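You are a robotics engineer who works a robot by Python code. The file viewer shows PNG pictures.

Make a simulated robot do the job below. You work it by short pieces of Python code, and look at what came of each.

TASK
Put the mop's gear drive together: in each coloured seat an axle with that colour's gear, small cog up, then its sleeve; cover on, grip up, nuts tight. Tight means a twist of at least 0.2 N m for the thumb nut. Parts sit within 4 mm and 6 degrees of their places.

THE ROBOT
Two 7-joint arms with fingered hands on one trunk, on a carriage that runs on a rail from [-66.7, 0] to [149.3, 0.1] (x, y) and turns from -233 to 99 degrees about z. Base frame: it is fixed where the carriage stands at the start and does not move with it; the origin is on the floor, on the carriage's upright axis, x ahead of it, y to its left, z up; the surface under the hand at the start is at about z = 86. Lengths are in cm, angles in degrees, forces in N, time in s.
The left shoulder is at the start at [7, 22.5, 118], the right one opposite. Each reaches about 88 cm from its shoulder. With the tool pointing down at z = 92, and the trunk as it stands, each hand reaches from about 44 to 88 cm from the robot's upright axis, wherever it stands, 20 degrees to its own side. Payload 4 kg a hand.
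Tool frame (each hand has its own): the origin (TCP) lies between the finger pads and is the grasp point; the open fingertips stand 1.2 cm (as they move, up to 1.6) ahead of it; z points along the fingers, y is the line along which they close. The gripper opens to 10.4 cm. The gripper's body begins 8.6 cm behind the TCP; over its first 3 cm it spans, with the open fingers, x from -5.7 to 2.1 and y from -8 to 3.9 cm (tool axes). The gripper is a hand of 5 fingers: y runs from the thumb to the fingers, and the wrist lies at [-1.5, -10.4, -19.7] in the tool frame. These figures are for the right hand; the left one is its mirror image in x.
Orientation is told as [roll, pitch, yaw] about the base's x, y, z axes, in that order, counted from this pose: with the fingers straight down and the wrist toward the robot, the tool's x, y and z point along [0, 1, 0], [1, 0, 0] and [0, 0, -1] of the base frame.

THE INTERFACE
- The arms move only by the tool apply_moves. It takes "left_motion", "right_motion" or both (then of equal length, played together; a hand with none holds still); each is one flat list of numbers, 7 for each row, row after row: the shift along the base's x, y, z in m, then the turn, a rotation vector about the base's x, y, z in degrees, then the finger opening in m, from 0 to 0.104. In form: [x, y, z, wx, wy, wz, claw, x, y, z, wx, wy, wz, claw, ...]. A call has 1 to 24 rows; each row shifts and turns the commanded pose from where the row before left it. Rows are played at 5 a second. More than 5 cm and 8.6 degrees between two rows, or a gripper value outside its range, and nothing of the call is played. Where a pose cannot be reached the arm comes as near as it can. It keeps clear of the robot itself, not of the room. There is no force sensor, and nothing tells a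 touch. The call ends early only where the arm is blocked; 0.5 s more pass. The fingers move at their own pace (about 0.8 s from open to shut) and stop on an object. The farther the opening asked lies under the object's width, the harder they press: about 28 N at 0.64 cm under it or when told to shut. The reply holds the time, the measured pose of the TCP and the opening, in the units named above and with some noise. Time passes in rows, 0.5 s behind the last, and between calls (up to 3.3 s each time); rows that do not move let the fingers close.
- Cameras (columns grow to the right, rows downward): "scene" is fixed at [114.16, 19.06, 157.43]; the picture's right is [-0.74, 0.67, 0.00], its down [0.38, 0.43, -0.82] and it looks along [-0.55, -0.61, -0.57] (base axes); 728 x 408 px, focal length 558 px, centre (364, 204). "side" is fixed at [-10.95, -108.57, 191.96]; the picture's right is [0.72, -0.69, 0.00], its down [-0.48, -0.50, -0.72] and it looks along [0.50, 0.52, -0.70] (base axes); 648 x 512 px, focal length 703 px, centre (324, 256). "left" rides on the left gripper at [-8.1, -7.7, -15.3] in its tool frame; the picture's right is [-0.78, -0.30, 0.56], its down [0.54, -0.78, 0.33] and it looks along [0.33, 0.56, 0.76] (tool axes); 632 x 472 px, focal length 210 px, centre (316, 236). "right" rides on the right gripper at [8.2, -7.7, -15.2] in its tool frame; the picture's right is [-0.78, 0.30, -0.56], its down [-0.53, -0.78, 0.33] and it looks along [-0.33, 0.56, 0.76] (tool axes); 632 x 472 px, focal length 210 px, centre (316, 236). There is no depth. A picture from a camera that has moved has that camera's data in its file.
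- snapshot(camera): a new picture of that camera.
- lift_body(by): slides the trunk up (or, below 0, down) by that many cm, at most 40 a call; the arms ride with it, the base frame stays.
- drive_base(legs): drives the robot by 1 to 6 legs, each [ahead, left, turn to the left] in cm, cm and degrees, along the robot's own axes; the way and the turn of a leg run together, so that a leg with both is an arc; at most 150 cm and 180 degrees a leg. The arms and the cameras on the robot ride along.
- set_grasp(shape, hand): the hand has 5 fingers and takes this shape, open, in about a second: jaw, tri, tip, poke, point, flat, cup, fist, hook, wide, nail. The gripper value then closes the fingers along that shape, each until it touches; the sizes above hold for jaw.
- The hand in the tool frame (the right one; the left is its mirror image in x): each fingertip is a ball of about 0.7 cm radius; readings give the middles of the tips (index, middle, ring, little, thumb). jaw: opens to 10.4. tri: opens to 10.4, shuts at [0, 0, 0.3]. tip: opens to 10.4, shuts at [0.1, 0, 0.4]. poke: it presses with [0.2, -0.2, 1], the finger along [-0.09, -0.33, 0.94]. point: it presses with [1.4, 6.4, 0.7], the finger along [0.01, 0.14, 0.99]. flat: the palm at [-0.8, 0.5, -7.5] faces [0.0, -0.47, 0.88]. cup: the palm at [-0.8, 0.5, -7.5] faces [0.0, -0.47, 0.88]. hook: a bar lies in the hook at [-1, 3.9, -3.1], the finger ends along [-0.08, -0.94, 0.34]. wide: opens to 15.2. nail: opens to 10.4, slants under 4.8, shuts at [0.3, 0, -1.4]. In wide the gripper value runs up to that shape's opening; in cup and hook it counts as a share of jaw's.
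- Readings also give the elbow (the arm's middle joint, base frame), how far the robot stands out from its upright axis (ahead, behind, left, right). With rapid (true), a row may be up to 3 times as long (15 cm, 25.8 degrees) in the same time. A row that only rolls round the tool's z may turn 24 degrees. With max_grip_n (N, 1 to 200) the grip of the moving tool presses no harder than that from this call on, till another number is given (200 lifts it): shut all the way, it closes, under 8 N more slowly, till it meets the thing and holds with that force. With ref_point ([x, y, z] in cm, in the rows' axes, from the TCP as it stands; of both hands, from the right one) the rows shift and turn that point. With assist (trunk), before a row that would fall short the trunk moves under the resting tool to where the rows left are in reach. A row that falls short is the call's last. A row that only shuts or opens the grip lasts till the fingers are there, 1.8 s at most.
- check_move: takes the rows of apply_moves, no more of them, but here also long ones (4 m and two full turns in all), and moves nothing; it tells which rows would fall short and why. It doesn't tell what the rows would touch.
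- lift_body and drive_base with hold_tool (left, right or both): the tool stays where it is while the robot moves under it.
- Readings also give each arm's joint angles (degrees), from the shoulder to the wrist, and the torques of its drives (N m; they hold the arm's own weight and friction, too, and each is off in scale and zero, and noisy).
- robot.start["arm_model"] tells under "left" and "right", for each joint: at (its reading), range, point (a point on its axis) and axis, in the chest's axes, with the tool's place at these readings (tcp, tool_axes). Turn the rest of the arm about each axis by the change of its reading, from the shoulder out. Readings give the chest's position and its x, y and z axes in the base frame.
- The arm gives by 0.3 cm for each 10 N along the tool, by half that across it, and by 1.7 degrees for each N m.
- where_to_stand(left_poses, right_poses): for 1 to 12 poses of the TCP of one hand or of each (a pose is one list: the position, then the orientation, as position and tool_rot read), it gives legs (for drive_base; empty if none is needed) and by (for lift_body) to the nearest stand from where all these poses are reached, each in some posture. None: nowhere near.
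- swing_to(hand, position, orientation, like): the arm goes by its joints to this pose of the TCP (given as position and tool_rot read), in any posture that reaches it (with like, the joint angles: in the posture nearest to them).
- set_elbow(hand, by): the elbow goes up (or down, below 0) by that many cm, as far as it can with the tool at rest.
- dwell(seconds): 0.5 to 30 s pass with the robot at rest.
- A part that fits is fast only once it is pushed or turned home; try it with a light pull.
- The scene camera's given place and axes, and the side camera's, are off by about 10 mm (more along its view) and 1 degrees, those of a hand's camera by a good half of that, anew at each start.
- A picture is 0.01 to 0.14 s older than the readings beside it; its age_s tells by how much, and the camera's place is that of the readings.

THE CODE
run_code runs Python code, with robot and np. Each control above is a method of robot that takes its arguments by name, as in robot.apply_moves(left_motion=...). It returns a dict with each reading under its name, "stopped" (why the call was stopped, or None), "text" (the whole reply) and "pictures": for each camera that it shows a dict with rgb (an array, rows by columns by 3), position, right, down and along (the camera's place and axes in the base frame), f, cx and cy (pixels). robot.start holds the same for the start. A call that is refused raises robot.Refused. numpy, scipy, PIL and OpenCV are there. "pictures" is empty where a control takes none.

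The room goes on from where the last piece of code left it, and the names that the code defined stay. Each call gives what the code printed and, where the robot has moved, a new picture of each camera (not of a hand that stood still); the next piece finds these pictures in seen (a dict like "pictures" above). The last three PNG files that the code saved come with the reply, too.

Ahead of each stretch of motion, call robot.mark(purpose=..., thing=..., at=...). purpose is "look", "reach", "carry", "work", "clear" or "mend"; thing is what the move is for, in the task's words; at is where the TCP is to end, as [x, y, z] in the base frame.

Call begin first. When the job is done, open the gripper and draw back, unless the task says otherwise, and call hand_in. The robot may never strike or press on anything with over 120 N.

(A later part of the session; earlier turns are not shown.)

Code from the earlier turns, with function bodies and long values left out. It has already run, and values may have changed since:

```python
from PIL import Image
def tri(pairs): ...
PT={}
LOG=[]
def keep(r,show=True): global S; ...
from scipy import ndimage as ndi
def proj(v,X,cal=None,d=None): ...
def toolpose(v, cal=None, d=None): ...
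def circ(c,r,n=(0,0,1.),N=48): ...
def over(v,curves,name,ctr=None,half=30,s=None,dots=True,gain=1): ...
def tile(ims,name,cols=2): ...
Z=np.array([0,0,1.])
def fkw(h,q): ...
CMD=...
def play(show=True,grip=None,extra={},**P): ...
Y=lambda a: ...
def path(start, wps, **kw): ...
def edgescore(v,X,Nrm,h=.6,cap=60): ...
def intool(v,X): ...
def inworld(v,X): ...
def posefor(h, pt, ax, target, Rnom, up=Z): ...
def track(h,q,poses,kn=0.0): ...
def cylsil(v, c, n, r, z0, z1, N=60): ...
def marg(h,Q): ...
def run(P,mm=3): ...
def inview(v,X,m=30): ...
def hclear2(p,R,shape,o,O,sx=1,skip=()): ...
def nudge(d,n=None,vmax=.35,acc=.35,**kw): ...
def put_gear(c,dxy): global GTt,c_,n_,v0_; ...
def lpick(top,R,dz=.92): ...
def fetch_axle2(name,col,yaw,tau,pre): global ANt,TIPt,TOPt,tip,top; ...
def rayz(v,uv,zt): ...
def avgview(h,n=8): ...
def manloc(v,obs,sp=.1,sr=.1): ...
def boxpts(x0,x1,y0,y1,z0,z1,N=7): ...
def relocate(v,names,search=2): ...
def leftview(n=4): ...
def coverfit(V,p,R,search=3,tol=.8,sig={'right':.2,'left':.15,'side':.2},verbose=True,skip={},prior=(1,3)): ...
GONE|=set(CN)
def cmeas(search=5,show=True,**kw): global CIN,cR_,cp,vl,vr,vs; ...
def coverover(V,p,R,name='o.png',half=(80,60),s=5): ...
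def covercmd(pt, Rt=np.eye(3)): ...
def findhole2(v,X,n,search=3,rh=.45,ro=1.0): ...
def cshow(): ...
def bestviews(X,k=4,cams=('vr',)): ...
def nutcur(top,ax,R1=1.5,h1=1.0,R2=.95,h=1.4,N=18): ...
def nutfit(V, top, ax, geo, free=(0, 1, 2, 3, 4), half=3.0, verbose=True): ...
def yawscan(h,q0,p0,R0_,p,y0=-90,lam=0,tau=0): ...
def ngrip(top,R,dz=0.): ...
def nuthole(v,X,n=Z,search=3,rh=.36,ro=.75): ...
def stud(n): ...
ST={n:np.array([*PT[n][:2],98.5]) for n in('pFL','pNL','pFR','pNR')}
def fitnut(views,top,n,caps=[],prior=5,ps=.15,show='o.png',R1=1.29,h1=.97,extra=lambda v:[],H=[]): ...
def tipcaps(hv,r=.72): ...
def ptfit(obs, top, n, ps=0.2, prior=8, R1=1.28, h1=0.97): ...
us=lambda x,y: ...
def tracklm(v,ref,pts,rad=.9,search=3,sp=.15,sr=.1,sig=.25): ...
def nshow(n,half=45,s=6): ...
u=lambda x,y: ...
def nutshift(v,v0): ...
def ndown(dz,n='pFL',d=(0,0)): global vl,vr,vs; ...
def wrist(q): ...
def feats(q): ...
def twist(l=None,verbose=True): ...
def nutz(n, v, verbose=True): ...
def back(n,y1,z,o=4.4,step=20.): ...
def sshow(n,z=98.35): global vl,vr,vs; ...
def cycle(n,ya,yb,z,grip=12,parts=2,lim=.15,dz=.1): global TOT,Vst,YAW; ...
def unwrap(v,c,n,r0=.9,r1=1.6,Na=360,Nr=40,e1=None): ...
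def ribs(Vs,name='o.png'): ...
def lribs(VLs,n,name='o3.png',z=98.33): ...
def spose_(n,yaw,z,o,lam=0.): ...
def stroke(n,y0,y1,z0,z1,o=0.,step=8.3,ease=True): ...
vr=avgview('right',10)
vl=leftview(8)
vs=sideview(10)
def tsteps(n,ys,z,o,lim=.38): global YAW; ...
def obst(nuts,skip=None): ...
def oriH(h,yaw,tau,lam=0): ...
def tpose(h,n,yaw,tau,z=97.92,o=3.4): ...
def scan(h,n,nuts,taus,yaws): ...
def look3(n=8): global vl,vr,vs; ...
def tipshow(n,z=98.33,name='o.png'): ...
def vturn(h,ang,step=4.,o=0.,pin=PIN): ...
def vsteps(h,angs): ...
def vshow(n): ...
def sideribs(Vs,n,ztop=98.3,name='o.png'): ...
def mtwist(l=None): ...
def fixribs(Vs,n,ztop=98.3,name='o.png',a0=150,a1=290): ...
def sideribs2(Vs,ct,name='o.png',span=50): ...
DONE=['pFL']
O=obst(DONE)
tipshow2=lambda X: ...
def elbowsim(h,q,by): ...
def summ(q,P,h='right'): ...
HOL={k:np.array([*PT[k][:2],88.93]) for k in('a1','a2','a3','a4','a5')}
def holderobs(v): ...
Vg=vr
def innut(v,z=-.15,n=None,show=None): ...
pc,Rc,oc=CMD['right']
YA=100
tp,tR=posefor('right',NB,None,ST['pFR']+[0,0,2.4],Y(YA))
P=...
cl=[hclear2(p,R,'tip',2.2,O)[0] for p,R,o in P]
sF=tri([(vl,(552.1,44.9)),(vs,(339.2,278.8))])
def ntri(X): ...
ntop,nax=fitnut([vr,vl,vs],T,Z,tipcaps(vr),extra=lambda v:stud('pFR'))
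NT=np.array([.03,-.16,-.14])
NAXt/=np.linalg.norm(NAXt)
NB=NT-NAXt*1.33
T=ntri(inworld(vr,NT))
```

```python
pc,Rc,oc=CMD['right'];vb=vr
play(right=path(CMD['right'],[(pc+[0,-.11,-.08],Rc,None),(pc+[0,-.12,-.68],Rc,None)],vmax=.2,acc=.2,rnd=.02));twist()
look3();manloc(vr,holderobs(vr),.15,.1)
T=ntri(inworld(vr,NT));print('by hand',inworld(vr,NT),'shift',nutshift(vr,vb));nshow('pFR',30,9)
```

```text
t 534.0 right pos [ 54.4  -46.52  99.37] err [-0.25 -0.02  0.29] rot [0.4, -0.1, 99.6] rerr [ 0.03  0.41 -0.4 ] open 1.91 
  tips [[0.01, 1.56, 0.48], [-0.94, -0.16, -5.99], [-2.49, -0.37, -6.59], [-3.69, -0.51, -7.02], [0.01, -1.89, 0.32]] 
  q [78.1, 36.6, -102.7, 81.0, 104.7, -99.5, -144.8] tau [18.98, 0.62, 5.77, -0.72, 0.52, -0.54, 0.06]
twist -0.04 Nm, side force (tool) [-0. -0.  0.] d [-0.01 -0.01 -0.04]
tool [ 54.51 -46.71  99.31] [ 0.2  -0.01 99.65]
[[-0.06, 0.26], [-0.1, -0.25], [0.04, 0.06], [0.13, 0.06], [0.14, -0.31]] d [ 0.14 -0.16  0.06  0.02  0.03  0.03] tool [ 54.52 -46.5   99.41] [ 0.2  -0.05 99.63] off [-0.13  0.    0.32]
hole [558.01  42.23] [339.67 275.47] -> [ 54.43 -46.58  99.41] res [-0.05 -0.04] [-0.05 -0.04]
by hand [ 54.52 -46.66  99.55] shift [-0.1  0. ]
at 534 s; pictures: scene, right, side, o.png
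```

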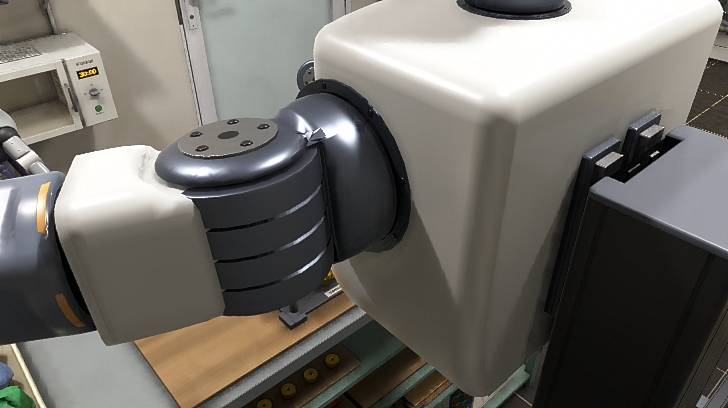

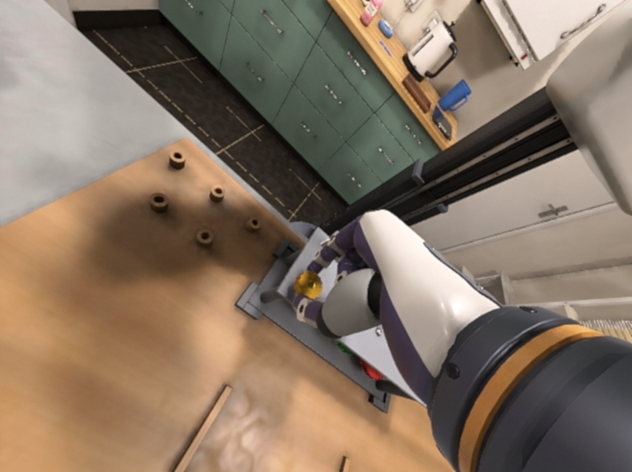

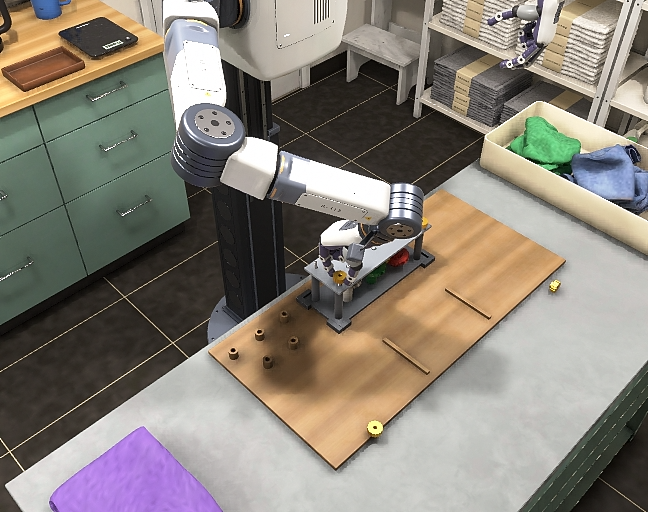

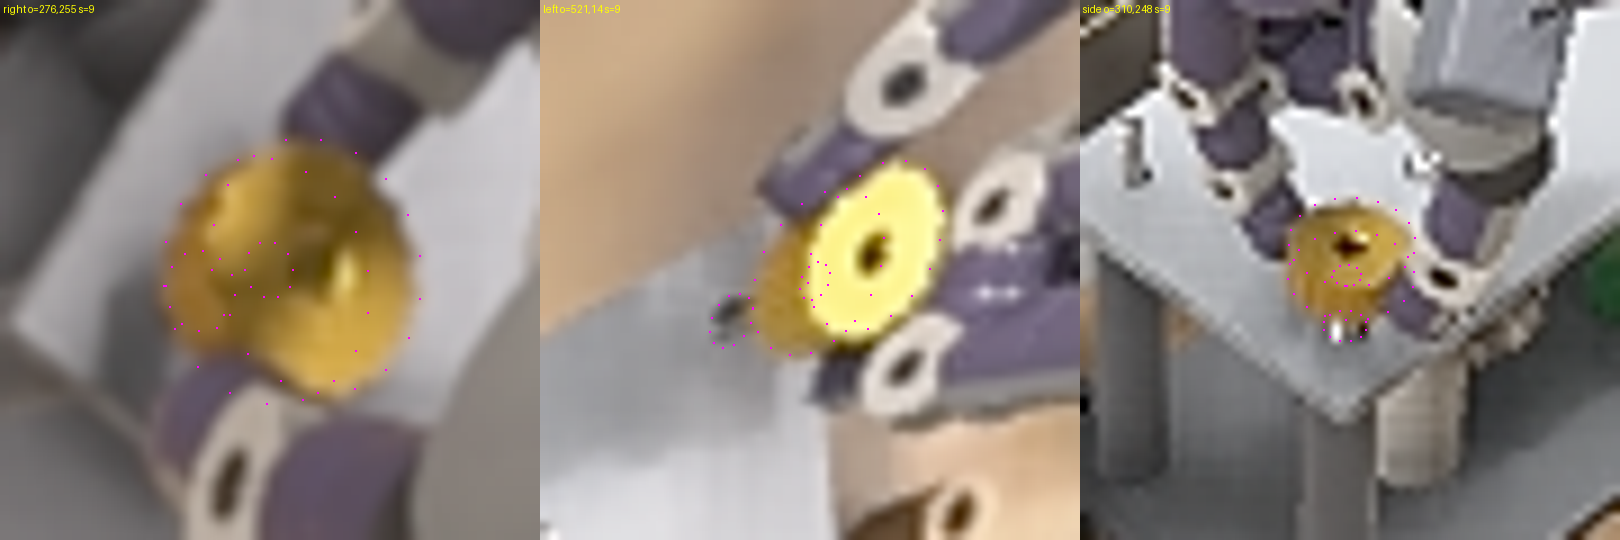

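```python
def roll(p,y0,y1,o,step):
    N=int(np.ceil(abs(y1-y0)/step+1));w=np.ones(N);w[0]=w[-1]=.5;u=np.cumsum(w)/w.sum();return [(p,Y(y0+(y1-y0)*k),o) for k in u]
def rep(tag=''):
    T=np.array(S['right_fingertips'])[[0,4]];print(tag,'t',S['time_s'],'pos',S['right_position'],'q',np.round(S['right_joint angles']).astype(int).tolist(),T.tolist(),S['right_opening'],end=' ');return twist()
nudge([0,-.02,-.88],vmax=.3,acc=.2,show=False);rep('down');vr=avgview('right',4);print('shift',nutshift(vr,vb));Vst=[vr]
robot.mark(purpose='work',thing='nut',at=[54.5,-46.6,98.4])
PC=CMD['right'][0].copy();P=roll(PC,100,-125,0.,14);print(summ(S['right_joint angles'],P)[0])
play(right=P,show=False,grip=7);YAW=-125;TOT=225;rep('stroke');Vst.append(avgview('right',4));sshow('pFR')
```

```text
down t 535.1 pos [54.41, -46.6, 98.47] q [77, 36, -103, 80, 104, -99, -145] [[0.01, 1.56, 0.48], [0.01, -1.89, 0.32]] 1.93 twist 0.00 Nm, side force (tool) [-0.6 -1.1  0.6] d [-0.04  0.31 -0.04]
shift [ 0.2 -0.4]
marg 18 min|j6| 27 end [ 56.  53. -88. 122.  24. -92. 109.] arm 9.3 maxstep 32
stroke t 539.1 pos [54.47, -46.57, 98.57] q [50, 53, -80, 122, 22, -93, 106] [[-0.06, 1.63, 0.41], [0.14, -1.73, 0.17]] 2.08 twist 0.05 Nm, side force (tool) [ 0.2 -2.7  1.4] d [0.64 0.22 0.  ]
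top 98.82
at 539 s; pictures: scene, right, side, o.png
```

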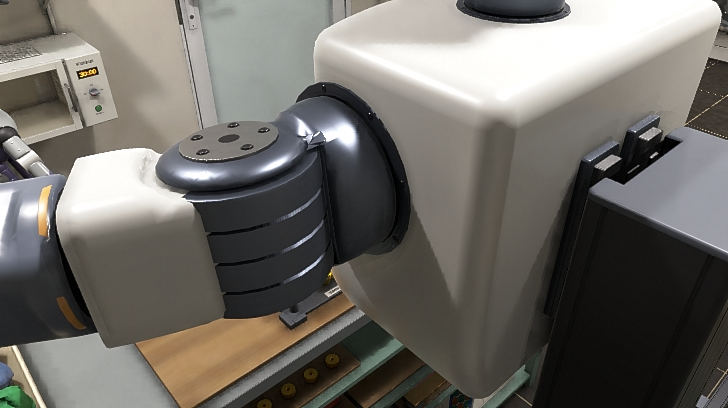

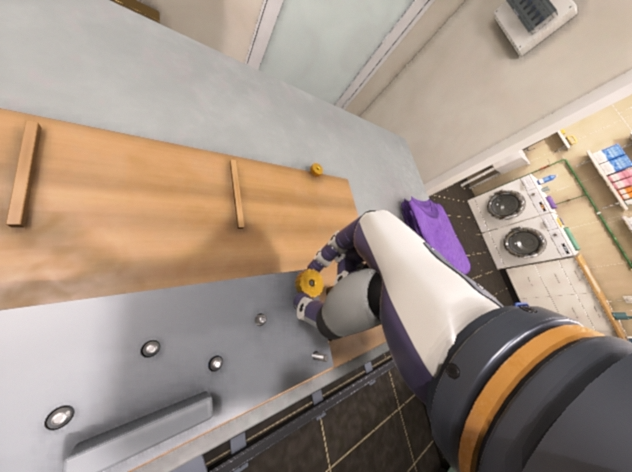

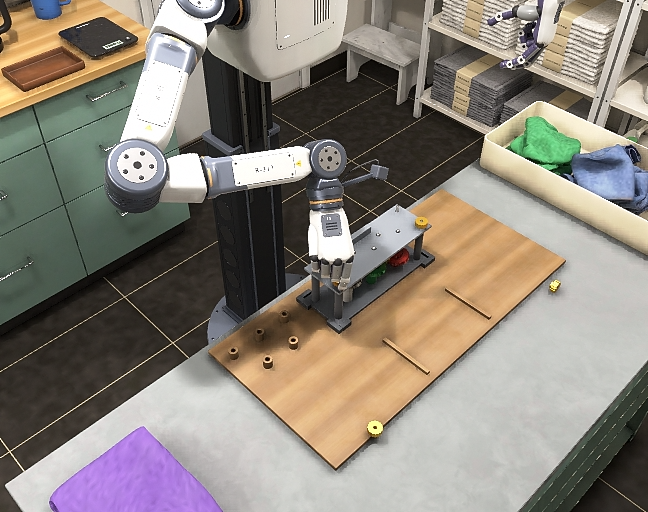

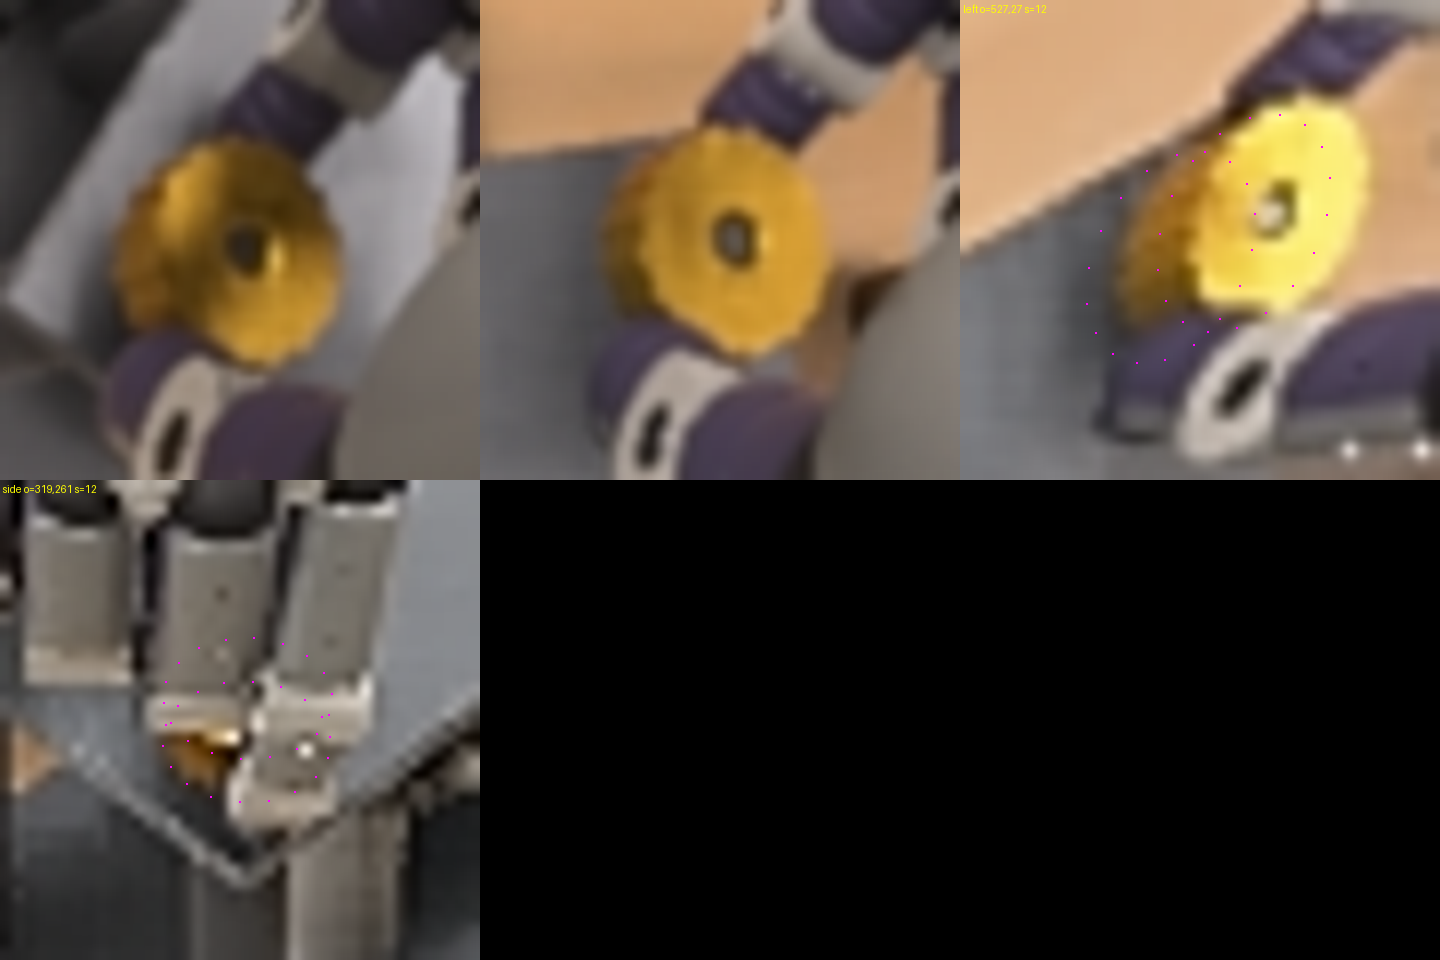

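```python
def topface(v,n,z=98.6):
    # centre of the bright top face in the left picture, as a height on the stud's axis
    best=None;c0=np.array([*PT[n][:2],z])
    for dz in np.arange(-.45,.46,.015):
        for dy in(-.08,-.04,0,.04,.08):
            c=c0+[0,dy,dz];X,U,near=cylsil(v,c,Z,1.26,0,0,N=48);k=np.abs(U[:,0])>.55;s=edgescore(v,X[k],U[k],h=.7,cap=90).mean()
            if best is None or s>best[0]: best=(s,c)
    return best[1].round(3)
print(topface(vl,'pFR'))
def cyc(n,ya,yb,p,parts=1,step=14,o=4.0,grip=7):
    global YAW,TOT,Vst
    pc,Rc,_=CMD['right'];P=[(pc,Rc,o)]+roll(pc,YAW,ya,o,20)+[(p,Y(ya),o),(p,Y(ya),0.)];ys=np.linspace(ya,yb,parts+1)
    Q=track('right',S['right_joint angles'],P+roll(p,ya,yb,0,step));mg=marg('right',Q)
    if mg<2.5 or np.abs(Q[:,5]).min()<15: print('margin',mg,np.abs(Q[:,5]).min());return False
    Vst=[]
    for k in range(parts):
        r=play(right=P+roll(p,ys[k],ys[k+1],0.,step),show=False,grip=grip) if len(P)+len(roll(p,ys[k],ys[k+1],0.,step))<=24 else (play(right=P,show=False,grip=grip),play(right=roll(p,ys[k],ys[k+1],0.,step),show=False))[1]
        P=[];YAW=ys[k+1];TOT+=ys[k]-ys[k+1];m,f=rep('total %d'%TOT);Vst.append(avgview('right',3));T=np.array(S['right_fingertips'])[[0,4]]
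        if r['stopped'] or T[0,0]-T[1,0]>.45 or np.abs(T[:,0]).max()>.5 or S['right_opening']<1.6 or m>.14 or np.linalg.norm(f)>5: return False
    return True
HZ=[]
for k in range(3):
    ok=cyc('pFR',105,-135,np.array([54.63,-46.53,98.2-.05*k]));vl=leftview(6);HZ.append(topface(vl,'pFR'));print(HZ[-1])
    if not ok: break
sshow('pFR')
```

```text
[ 54.49 -46.57  98.81]
total 465 t 549.3 pos [54.33, -46.69, 98.55] q [51, 50, -81, 120, 24, -100, 114] [[0.05, 1.59, 0.5], [0.13, -1.74, 0.31]] 1.78 twist -0.05 Nm, side force (tool) [-0.6 -1.   0.6] d [ 0.29  0.02 -0.08]
[ 54.49 -46.57  98.72]
total 705 t 559.9 pos [54.38, -46.72, 98.44] q [53, 50, -83, 120, 25, -100, 115] [[0.11, 1.62, 0.4], [0.12, -1.9, 0.2]] 2.17 twist 0.08 Nm, side force (tool) [ 0.6 -1.   0.5] d [0.18 0.19 0.07]
[ 54.49 -46.57  98.6 ]
total 945 t 570.1 pos [54.42, -46.59, 98.42] q [51, 50, -81, 120, 24, -100, 114] [[0.08, 1.68, 0.45], [0.06, -1.79, 0.32]] 2.06 twist 0.02 Nm, side force (tool) [ 1.   0.4 -0.3] d [-0.2   0.15  0.06]
[ 54.49 -46.61  98.53]
top 98.54
at 570 s; pictures: scene, right, side, o.png
```

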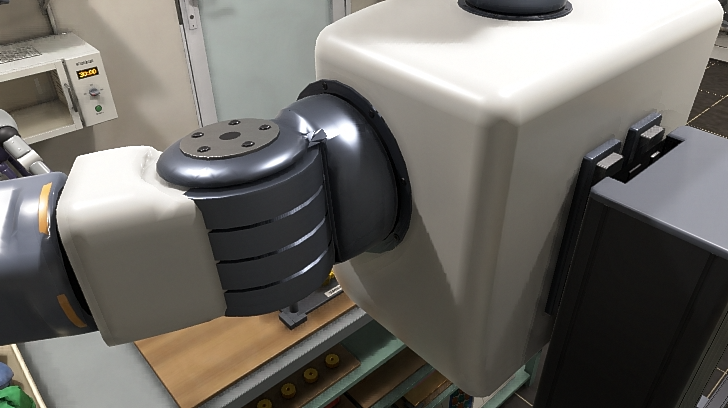

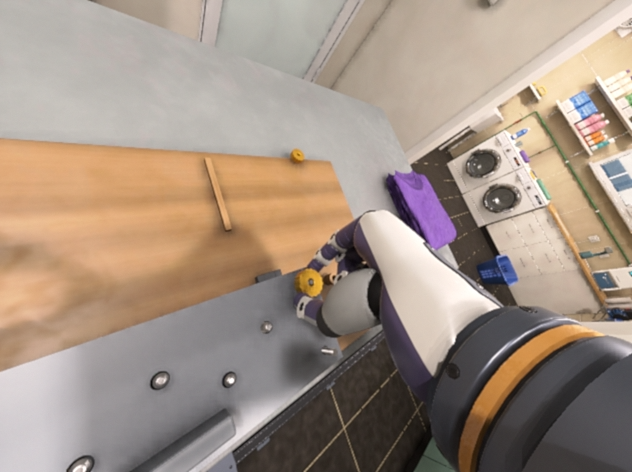

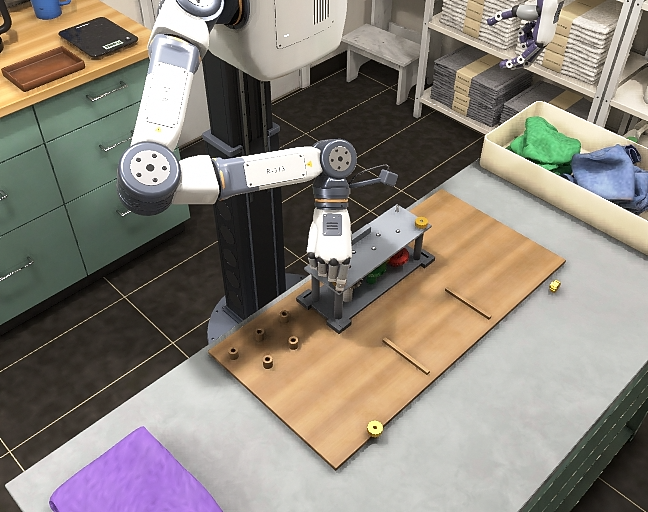

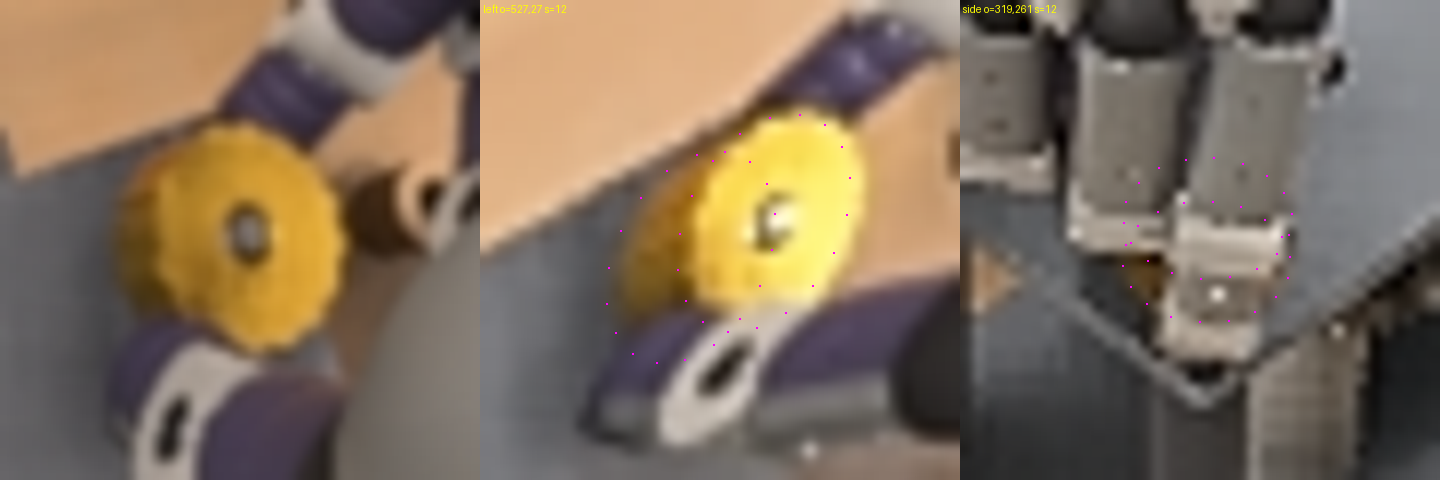

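```python
ok=cyc('pFR',105,-135,np.array([54.63,-46.53,98.03]));vl=leftview(6);HZ.append(topface(vl,'pFR'));print(HZ[-1])
if ok:
    ok=cyc('pFR',105,-135,np.array([54.63,-46.53,98.0]),parts=3);vl=leftview(6);HZ.append(topface(vl,'pFR'));print(HZ[-1])
sshow('pFR');print(ok,YAW)
```

```text
total 1185 t 580.3 pos [54.46, -46.6, 98.38] q [54, 50, -84, 120, 25, -99, 116] [[0.05, 1.69, 0.36], [-0.02, -1.73, 0.3]] 1.87 twist -0.01 Nm, side force (tool) [-0.3 -1.4  0.7] d [ 0.34  0.11 -0.04]
[ 54.49 -46.49  98.54]
total 1265 t 588.2 pos [54.44, -46.68, 98.32] q [73, 54, -98, 88, 120, -66, -94] [[0.09, 1.81, 0.34], [0.12, -1.91, 0.34]] 2.52 twist 0.13 Nm, side force (tool) [ 0.9  0.1 -0.1] d [ 0.07 -0.12  0.14]
total 1345 t 590.1 pos [54.59, -46.62, 98.28] q [65, 69, -97, 117, 47, -33, 32] [[-0.03, 1.82, 0.44], [-0.03, -1.8, 0.25]] 2.19 twist -0.00 Nm, side force (tool) [ 1.  -0.3  0.1] d [0.15 0.07 0.03]
total 1425 t 592.0 pos [54.55, -46.65, 98.3] q [50, 49, -80, 120, 24, -100, 114] [[-0.03, 1.82, 0.44], [0.03, -1.79, 0.29]] 2.2 twist -0.01 Nm, side force (tool) [-1.7 -0.8  0.6] d [ 0.37 -0.25 -0.09]
[ 54.49 -46.49  98.45]
top 98.46
True -135.0
at 592 s; pictures: scene, side, o.png
```

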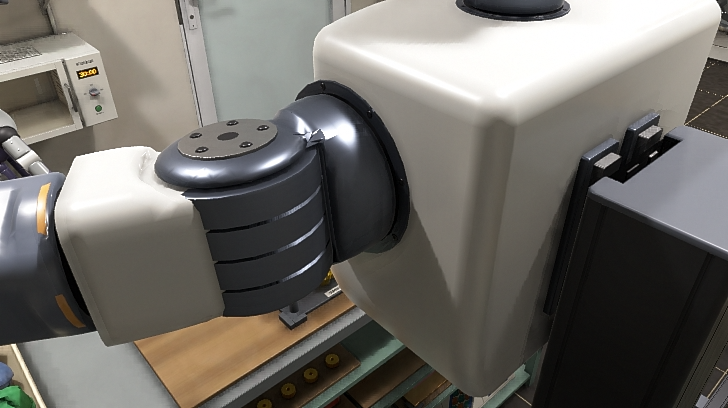

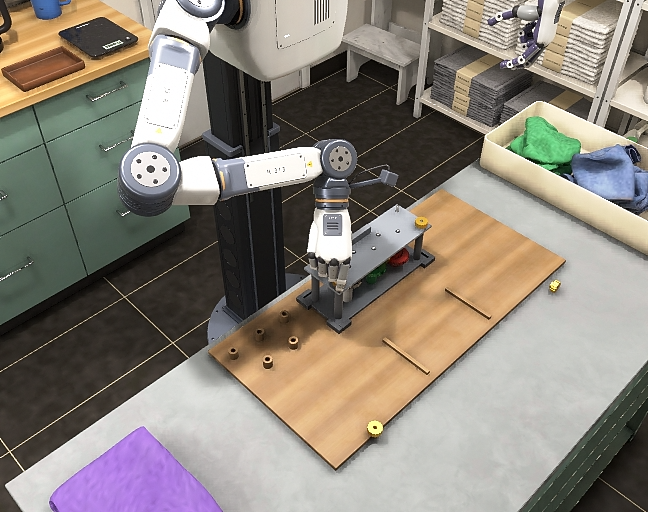

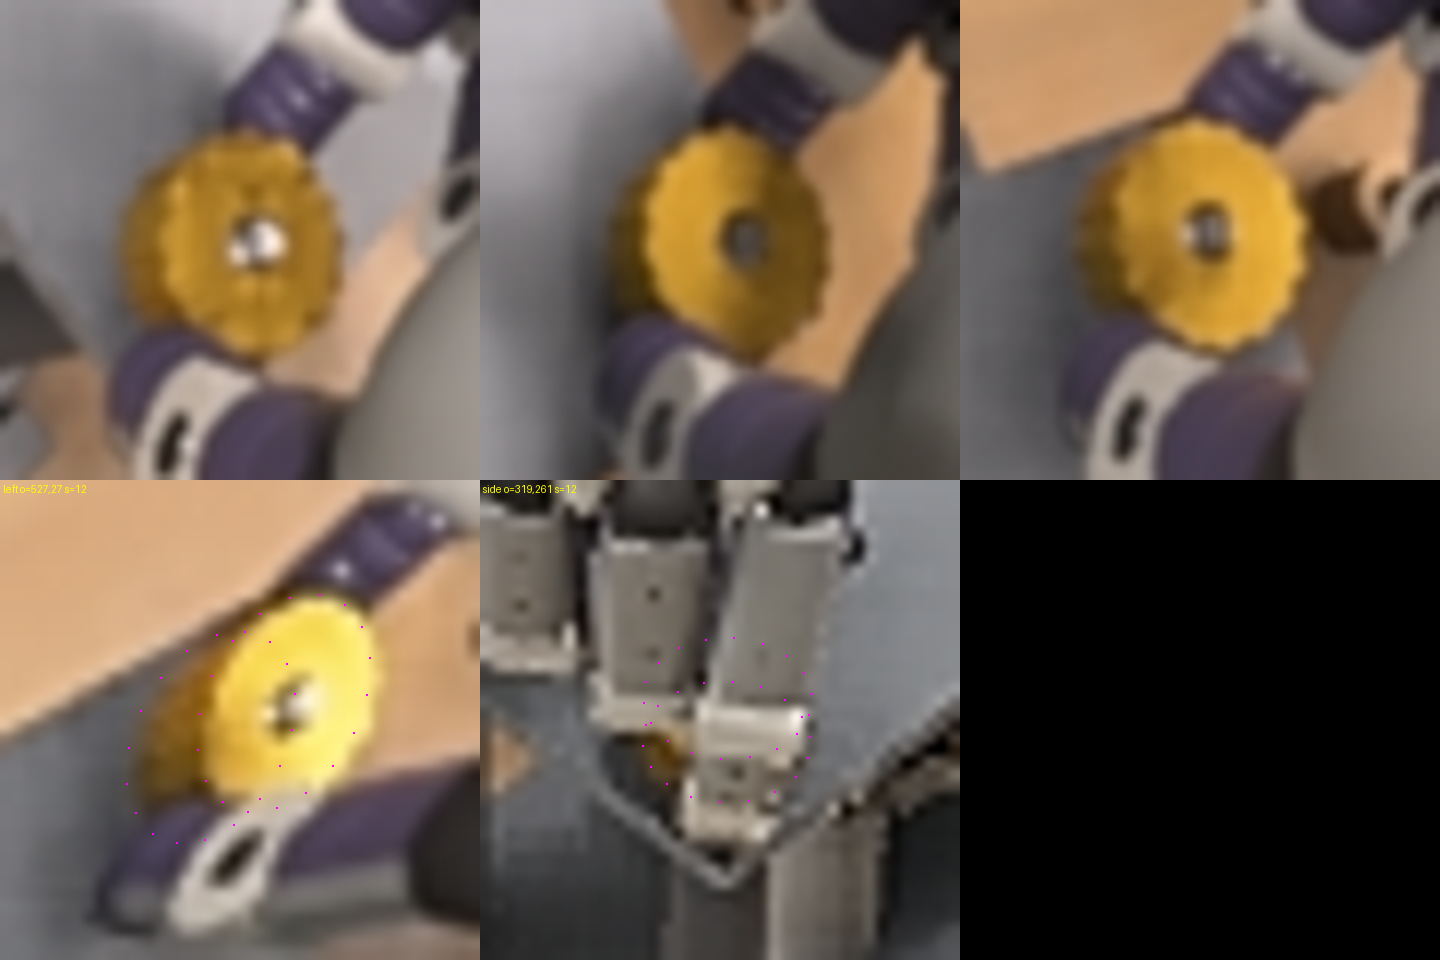

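```python
def ribphase(Vs,z=0.,name='o.png'):
    rows=[];out=[]
    for v in Vs:
        v['tp'],v['tR']=toolpose(v);n=-v['tR'][:,2];best=None
        for dx in np.arange(-.4,.41,.04):
            for dy in np.arange(-.4,.41,.04):
                c=inworld(v,[dx,dy,z]);X,U,near=cylsil(v,c,n,1.25,0,0,N=64);k=np.abs(U@v['tR'][:,0])>.5;s=edgescore(v,X[k],U[k],h=.8,cap=50).mean()
                if best is None or s>best[0]: best=(s,c,dx,dy)
        I=unwrap(v,best[1],n,e1=v['tR'][:,0]);rows.append(I);a=np.arange(360);f=0
        for c_,sg in((10,1),(180,1)):
            w=np.exp(-(((a-c_+180)%360-180)/30.)**2);inn=I[2:8].mean(0);d=np.linalg.norm(I[14:28]-inn[None],axis=2).mean(0);d=d/(ndi.gaussian_filter1d(d,15,mode='wrap')+3)-1;d-=ndi.gaussian_filter1d(d,8,mode='wrap');ff=(d*w*np.exp(-16j*np.radians(a))).sum()/w.sum();f+=ff
            print('%.1f(%.3f)'%(-np.degrees(np.angle(ff))/16,abs(ff)),end=' ')
        out.append(-np.degrees(np.angle(f))/16);print('centre %.2f %.2f phase %.1f'%(*best[2:],out[-1]))
    im=Image.fromarray(np.clip(np.concatenate(rows),0,255).astype(np.uint8));im.resize((360*4,im.height*4),Image.BICUBIC).save(name);return out
ribphase(Vst)
for l in LOG[-6:]: print(l['time_s'],l['right_position'],l['right_opening'],l['right_joint torques'])
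```

```text
-10.4(0.085) -3.8(0.050) centre -0.04 -0.04 phase -8.3
-3.3(0.095) -0.7(0.114) centre -0.12 0.04 phase -1.9
-2.1(0.094) -1.4(0.102) centre 0.04 0.08 phase -1.7
570.1 [54.42, -46.59, 98.42] 2.06 [15.03, 3.36, 5.75, 2.5, -0.53, -0.08, 0.16]
576.0 [54.46, -46.49, 98.29] 2.1 [19.58, 0.47, 5.87, -0.77, 0.4, -0.47, 0.11]
580.3 [54.46, -46.6, 98.38] 1.87 [12.8, 3.55, 5.24, 2.78, 0.01, -0.14, 0.06]
588.2 [54.44, -46.68, 98.32] 2.52 [15.43, 2.96, 5.84, 0.98, 0.83, -0.21, 0.24]
590.1 [54.59, -46.62, 98.28] 2.19 [11.51, 5.14, 5.89, 2.41, 0.23, 0.6, 0.13]
592.0 [54.55, -46.65, 98.3] 2.2 [11.7, 5.65, 4.43, 2.07, 0.04, -0.48, 0.01]
at 592 s; pictures: o.png
```

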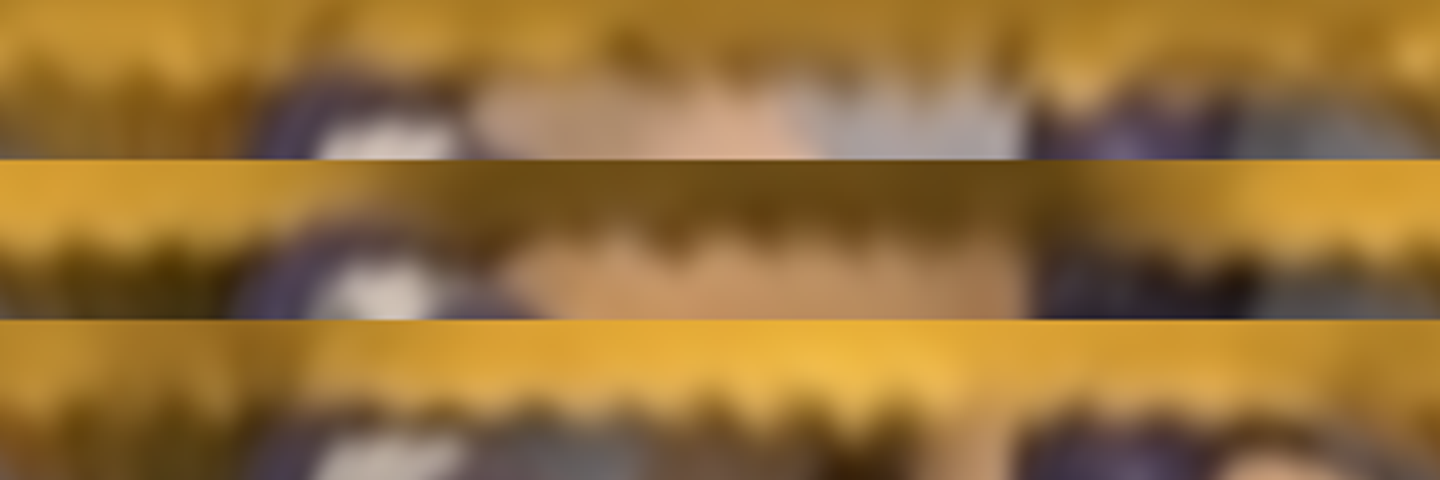

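```python
ok=cyc('pFR',105,-135,np.array([54.62,-46.53,98.13]),parts=4,grip=8);vl=leftview(6);HZ.append(topface(vl,'pFR'));print(HZ[-1])
sshow('pFR');print(ok,YAW);ribphase(Vst,name='o2.png')
```

```text
total 1485 t 599.2 pos [54.39, -46.61, 98.48] q [75, 48, -100, 83, 120, -77, -110] [[0.11, 1.56, 0.42], [-0.04, -1.98, 0.31]] 2.08 twist -0.01 Nm, side force (tool) [ 1.1  0.2 -0.2] d [-0.03 -0.25  0.03]
total 1545 t 601.0 pos [54.64, -46.52, 98.5] q [75, 65, -104, 102, 111, -37, -55] [[0.09, 1.76, 0.36], [-0.17, -1.9, 0.27]] 2.06 twist 0.04 Nm, side force (tool) [-0.4 -0.2  0.1] d [-0.05  0.07  0.01]
total 1605 t 602.5 pos [55.39, -46.36, 98.54] q [61, 67, -94, 122, 29, -48, 64] [[0.11, 1.4, 0.28], [0.18, -1.69, 0.15]] 1.91 twist 0.18 Nm, side force (tool) [-9.6  0.5  0.4] d [-0.94 -2.   -0.22]
[ 54.49 -46.49  98.6 ]
top 98.6
False -75.0
4.1(0.075) 5.9(0.031) centre 0.12 -0.16 phase 4.6
7.8(0.058) 5.8(0.072) centre -0.04 -0.08 phase 6.7
-8.9(0.025) -6.6(0.103) centre -0.40 0.20 phase -7.0
at 603 s; pictures: scene, right, side, o.png, o2.png
```

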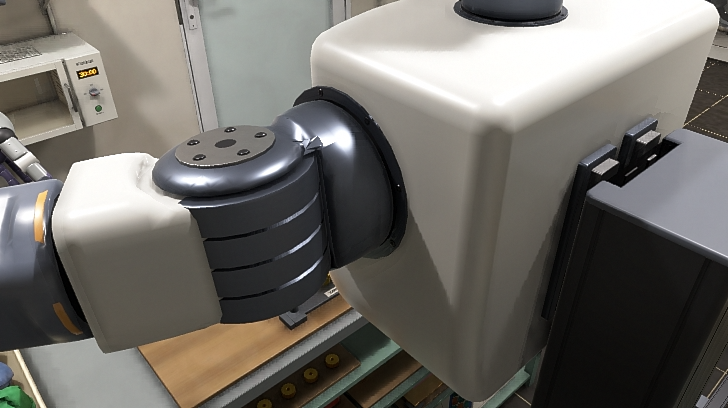

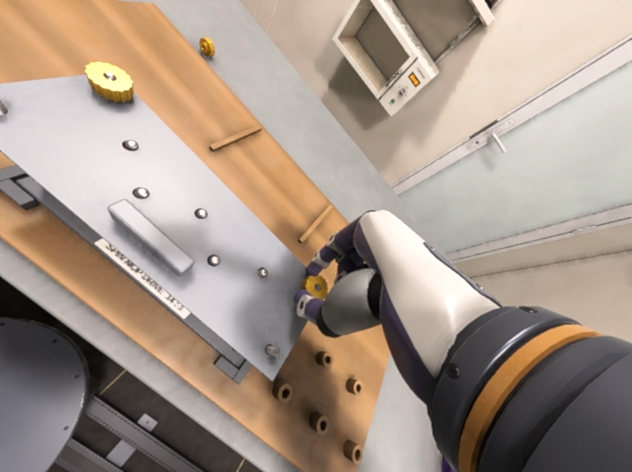

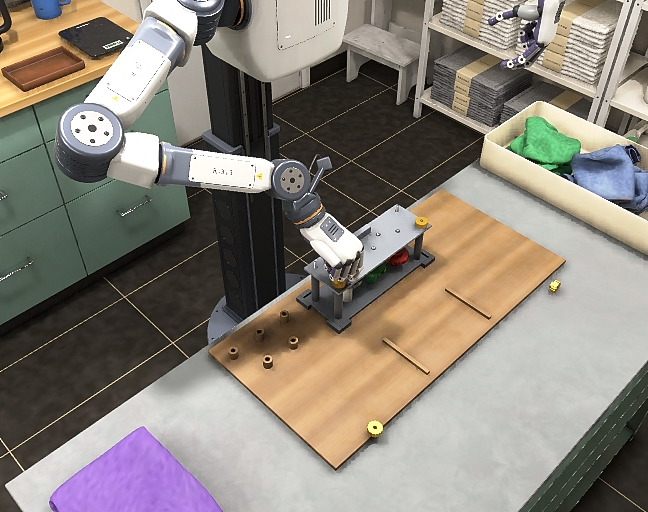

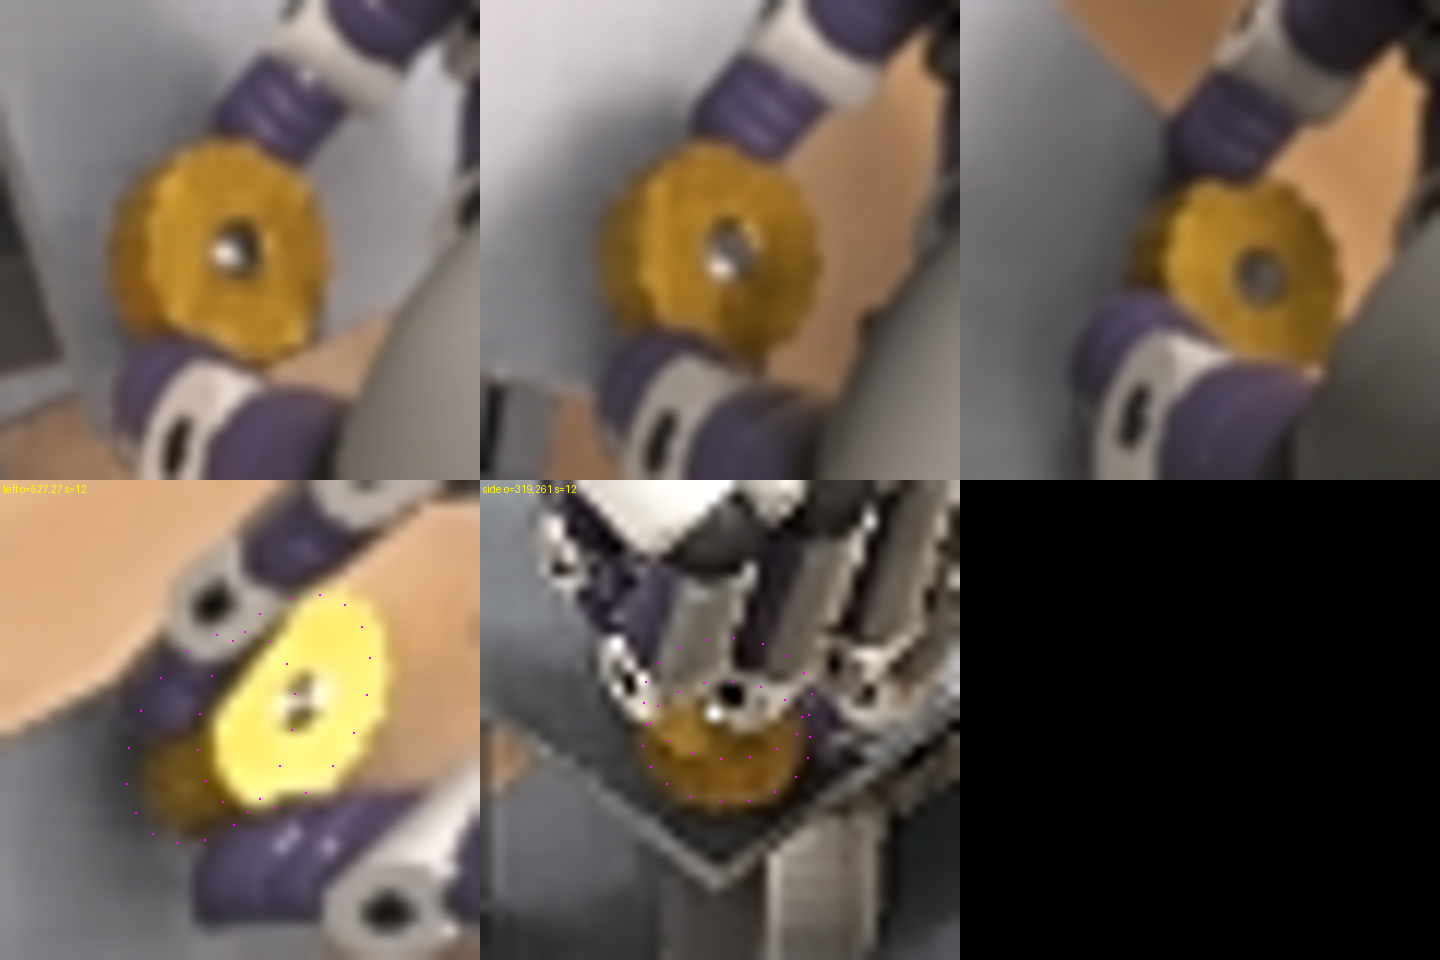

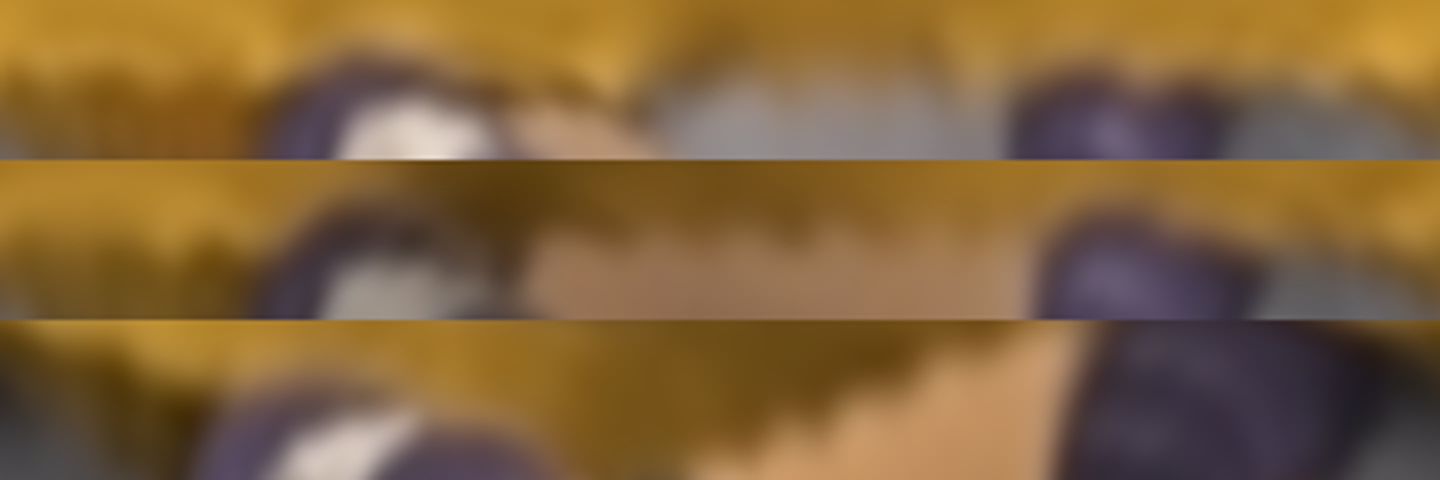

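```python
def snugplan(n,y0,tau,nuts,turn=26,verbose=True,via=None,h='right'):
    pc,Rc,oc=CMD[h];g=tpose(h,n,y0,tau);O=obst(nuts+[n]);O2=obst(nuts,n);sx=1 if h=='right' else -1
    W=[(pc+[0,0,1.8],Rc,None)]+([via] if via else [])+[(g[0]+[0,0,2.2],g[1],None),(g[0]+[0,0,1.0],g[1],None)]
    P=path([pc,Rc,3.7],W,vmax=1.0,wmax=8.3,acc=.6,rnd=.8);T=[tpose(h,n,y,tau) for y in np.linspace(y0,y0-turn,7)]
    s,Q=summ(S[h+'_joint angles'],P+T,h)
    print(n,y0,tau,len(P),s,'path clear',min(hclear2(p,R,'tip',o,O,sx)[:2] for p,R,o in P[1:]),'work clear',min(hclear2(p,R,'tip',2.6,O2,sx,skip=(0,1,2,18,19,20))[:2] for p,R,o in T),'elbow',fkw(h,Q[-7])[2][3].round())
    return P
for y0,tau in((12,-63),(-10,-63),(-25,-63),(-45,-63),(-45,63),(-65,60)): snugplan('pFR',y0,tau,DONE)
```

```text
pFR 12 -63 17 marg 18 min|j6| 9 end [ 11.  68. -61. 121. -48. -29.  29.] arm 6.0 maxstep 36 path clear (0.68, 'pFRn') work clear (0.41, 'cover') elbow [ 24. -14. 129.]
pFR -10 -63 15 marg 15 min|j6| 33 end [  43.   59. -100.  124.  -37.  -69.   35.] arm 5.9 maxstep 10 path clear (0.68, 'pFRn') work clear (0.41, 'cover') elbow [ 25. -16. 128.]
pFR -25 -63 14 marg 14 min|j6| 48 end [  46.   49. -101.  122.  -29.  -89.   36.] arm 5.9 maxstep 8 path clear (0.68, 'pFRn') work clear (0.41, 'cover') elbow [ 26. -20. 126.]
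pFR -45 -63 13 marg 6 min|j6| 48 end [  50.   37. -101.  115.  -16. -109.   43.] arm 6.3 maxstep 7 path clear (0.68, 'pFRn') work clear (0.41, 'cover') elbow [ 31. -25. 123.]
pFR -45 63 13 marg 0 min|j6| 29 end [ 37.  64. -74.  82. 164. -44. -45.] arm 1.5 maxstep 26 path clear (0.68, 'pFRn') work clear (0.56, 'cover') elbow [ 31. -26. 123.]
pFR -65 60 12 marg 0 min|j6| 19 end [ 10.  68. -48.  98. 164. -19. -43.] arm 2.3 maxstep 29 path clear (0.68, 'pFRn') work clear (0.6, 'cover') elbow [ 27. -20. 125.]
at 603 s; pictures: none, as the robot has not moved
```

```python
robot.mark(purpose='reach',thing='nut',at=[54.5,-46.3,98.1])
pc,Rc,oc=CMD['right'];play(right=[(pc,Rc,3.7)],show=False)
P=snugplan('pFR',-25,-63,DONE);run(P);look3();tipshow('pFR')
```

```text
pFR -25 -63 14 marg 14 min|j6| 48 end [  45.   49. -101.  122.  -29.  -88.   36.] arm 5.9 maxstep 8 path clear (0.68, 'pFRn') work clear (0.41, 'cover') elbow [ 26. -20. 126.]
14 [  51.   65. -108.  125.  -43.  -56.   39.] marg 14.1 j2 68 clear 6.7 every row is in reach
t 608.0 right pos [ 54.23 -46.44  99.32] err [-0.38 -0.13  0.2 ] rot [-62.7, -0.4, -25.0] rerr [ 0.1  -0.49  0.  ] open 3.87 
  tips [[-0.03, 2.58, 0.39], [-0.95, -0.39, -4.68], [-2.51, -0.72, -5.61], [-3.72, -0.84, -6.17], [-0.04, -2.66, 0.23]] 
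  q [49.4, 65.9, -105.7, 125.4, -42.8, -54.5, 38.4] tau [9.74, 7.81, 4.11, 3.67, -0.4, -0.23, 0.14]
tool [ 54.3  -46.41  99.28] [-62.96  -0.26 -25.02]
at 608 s; pictures: scene, right, side, o.png
```

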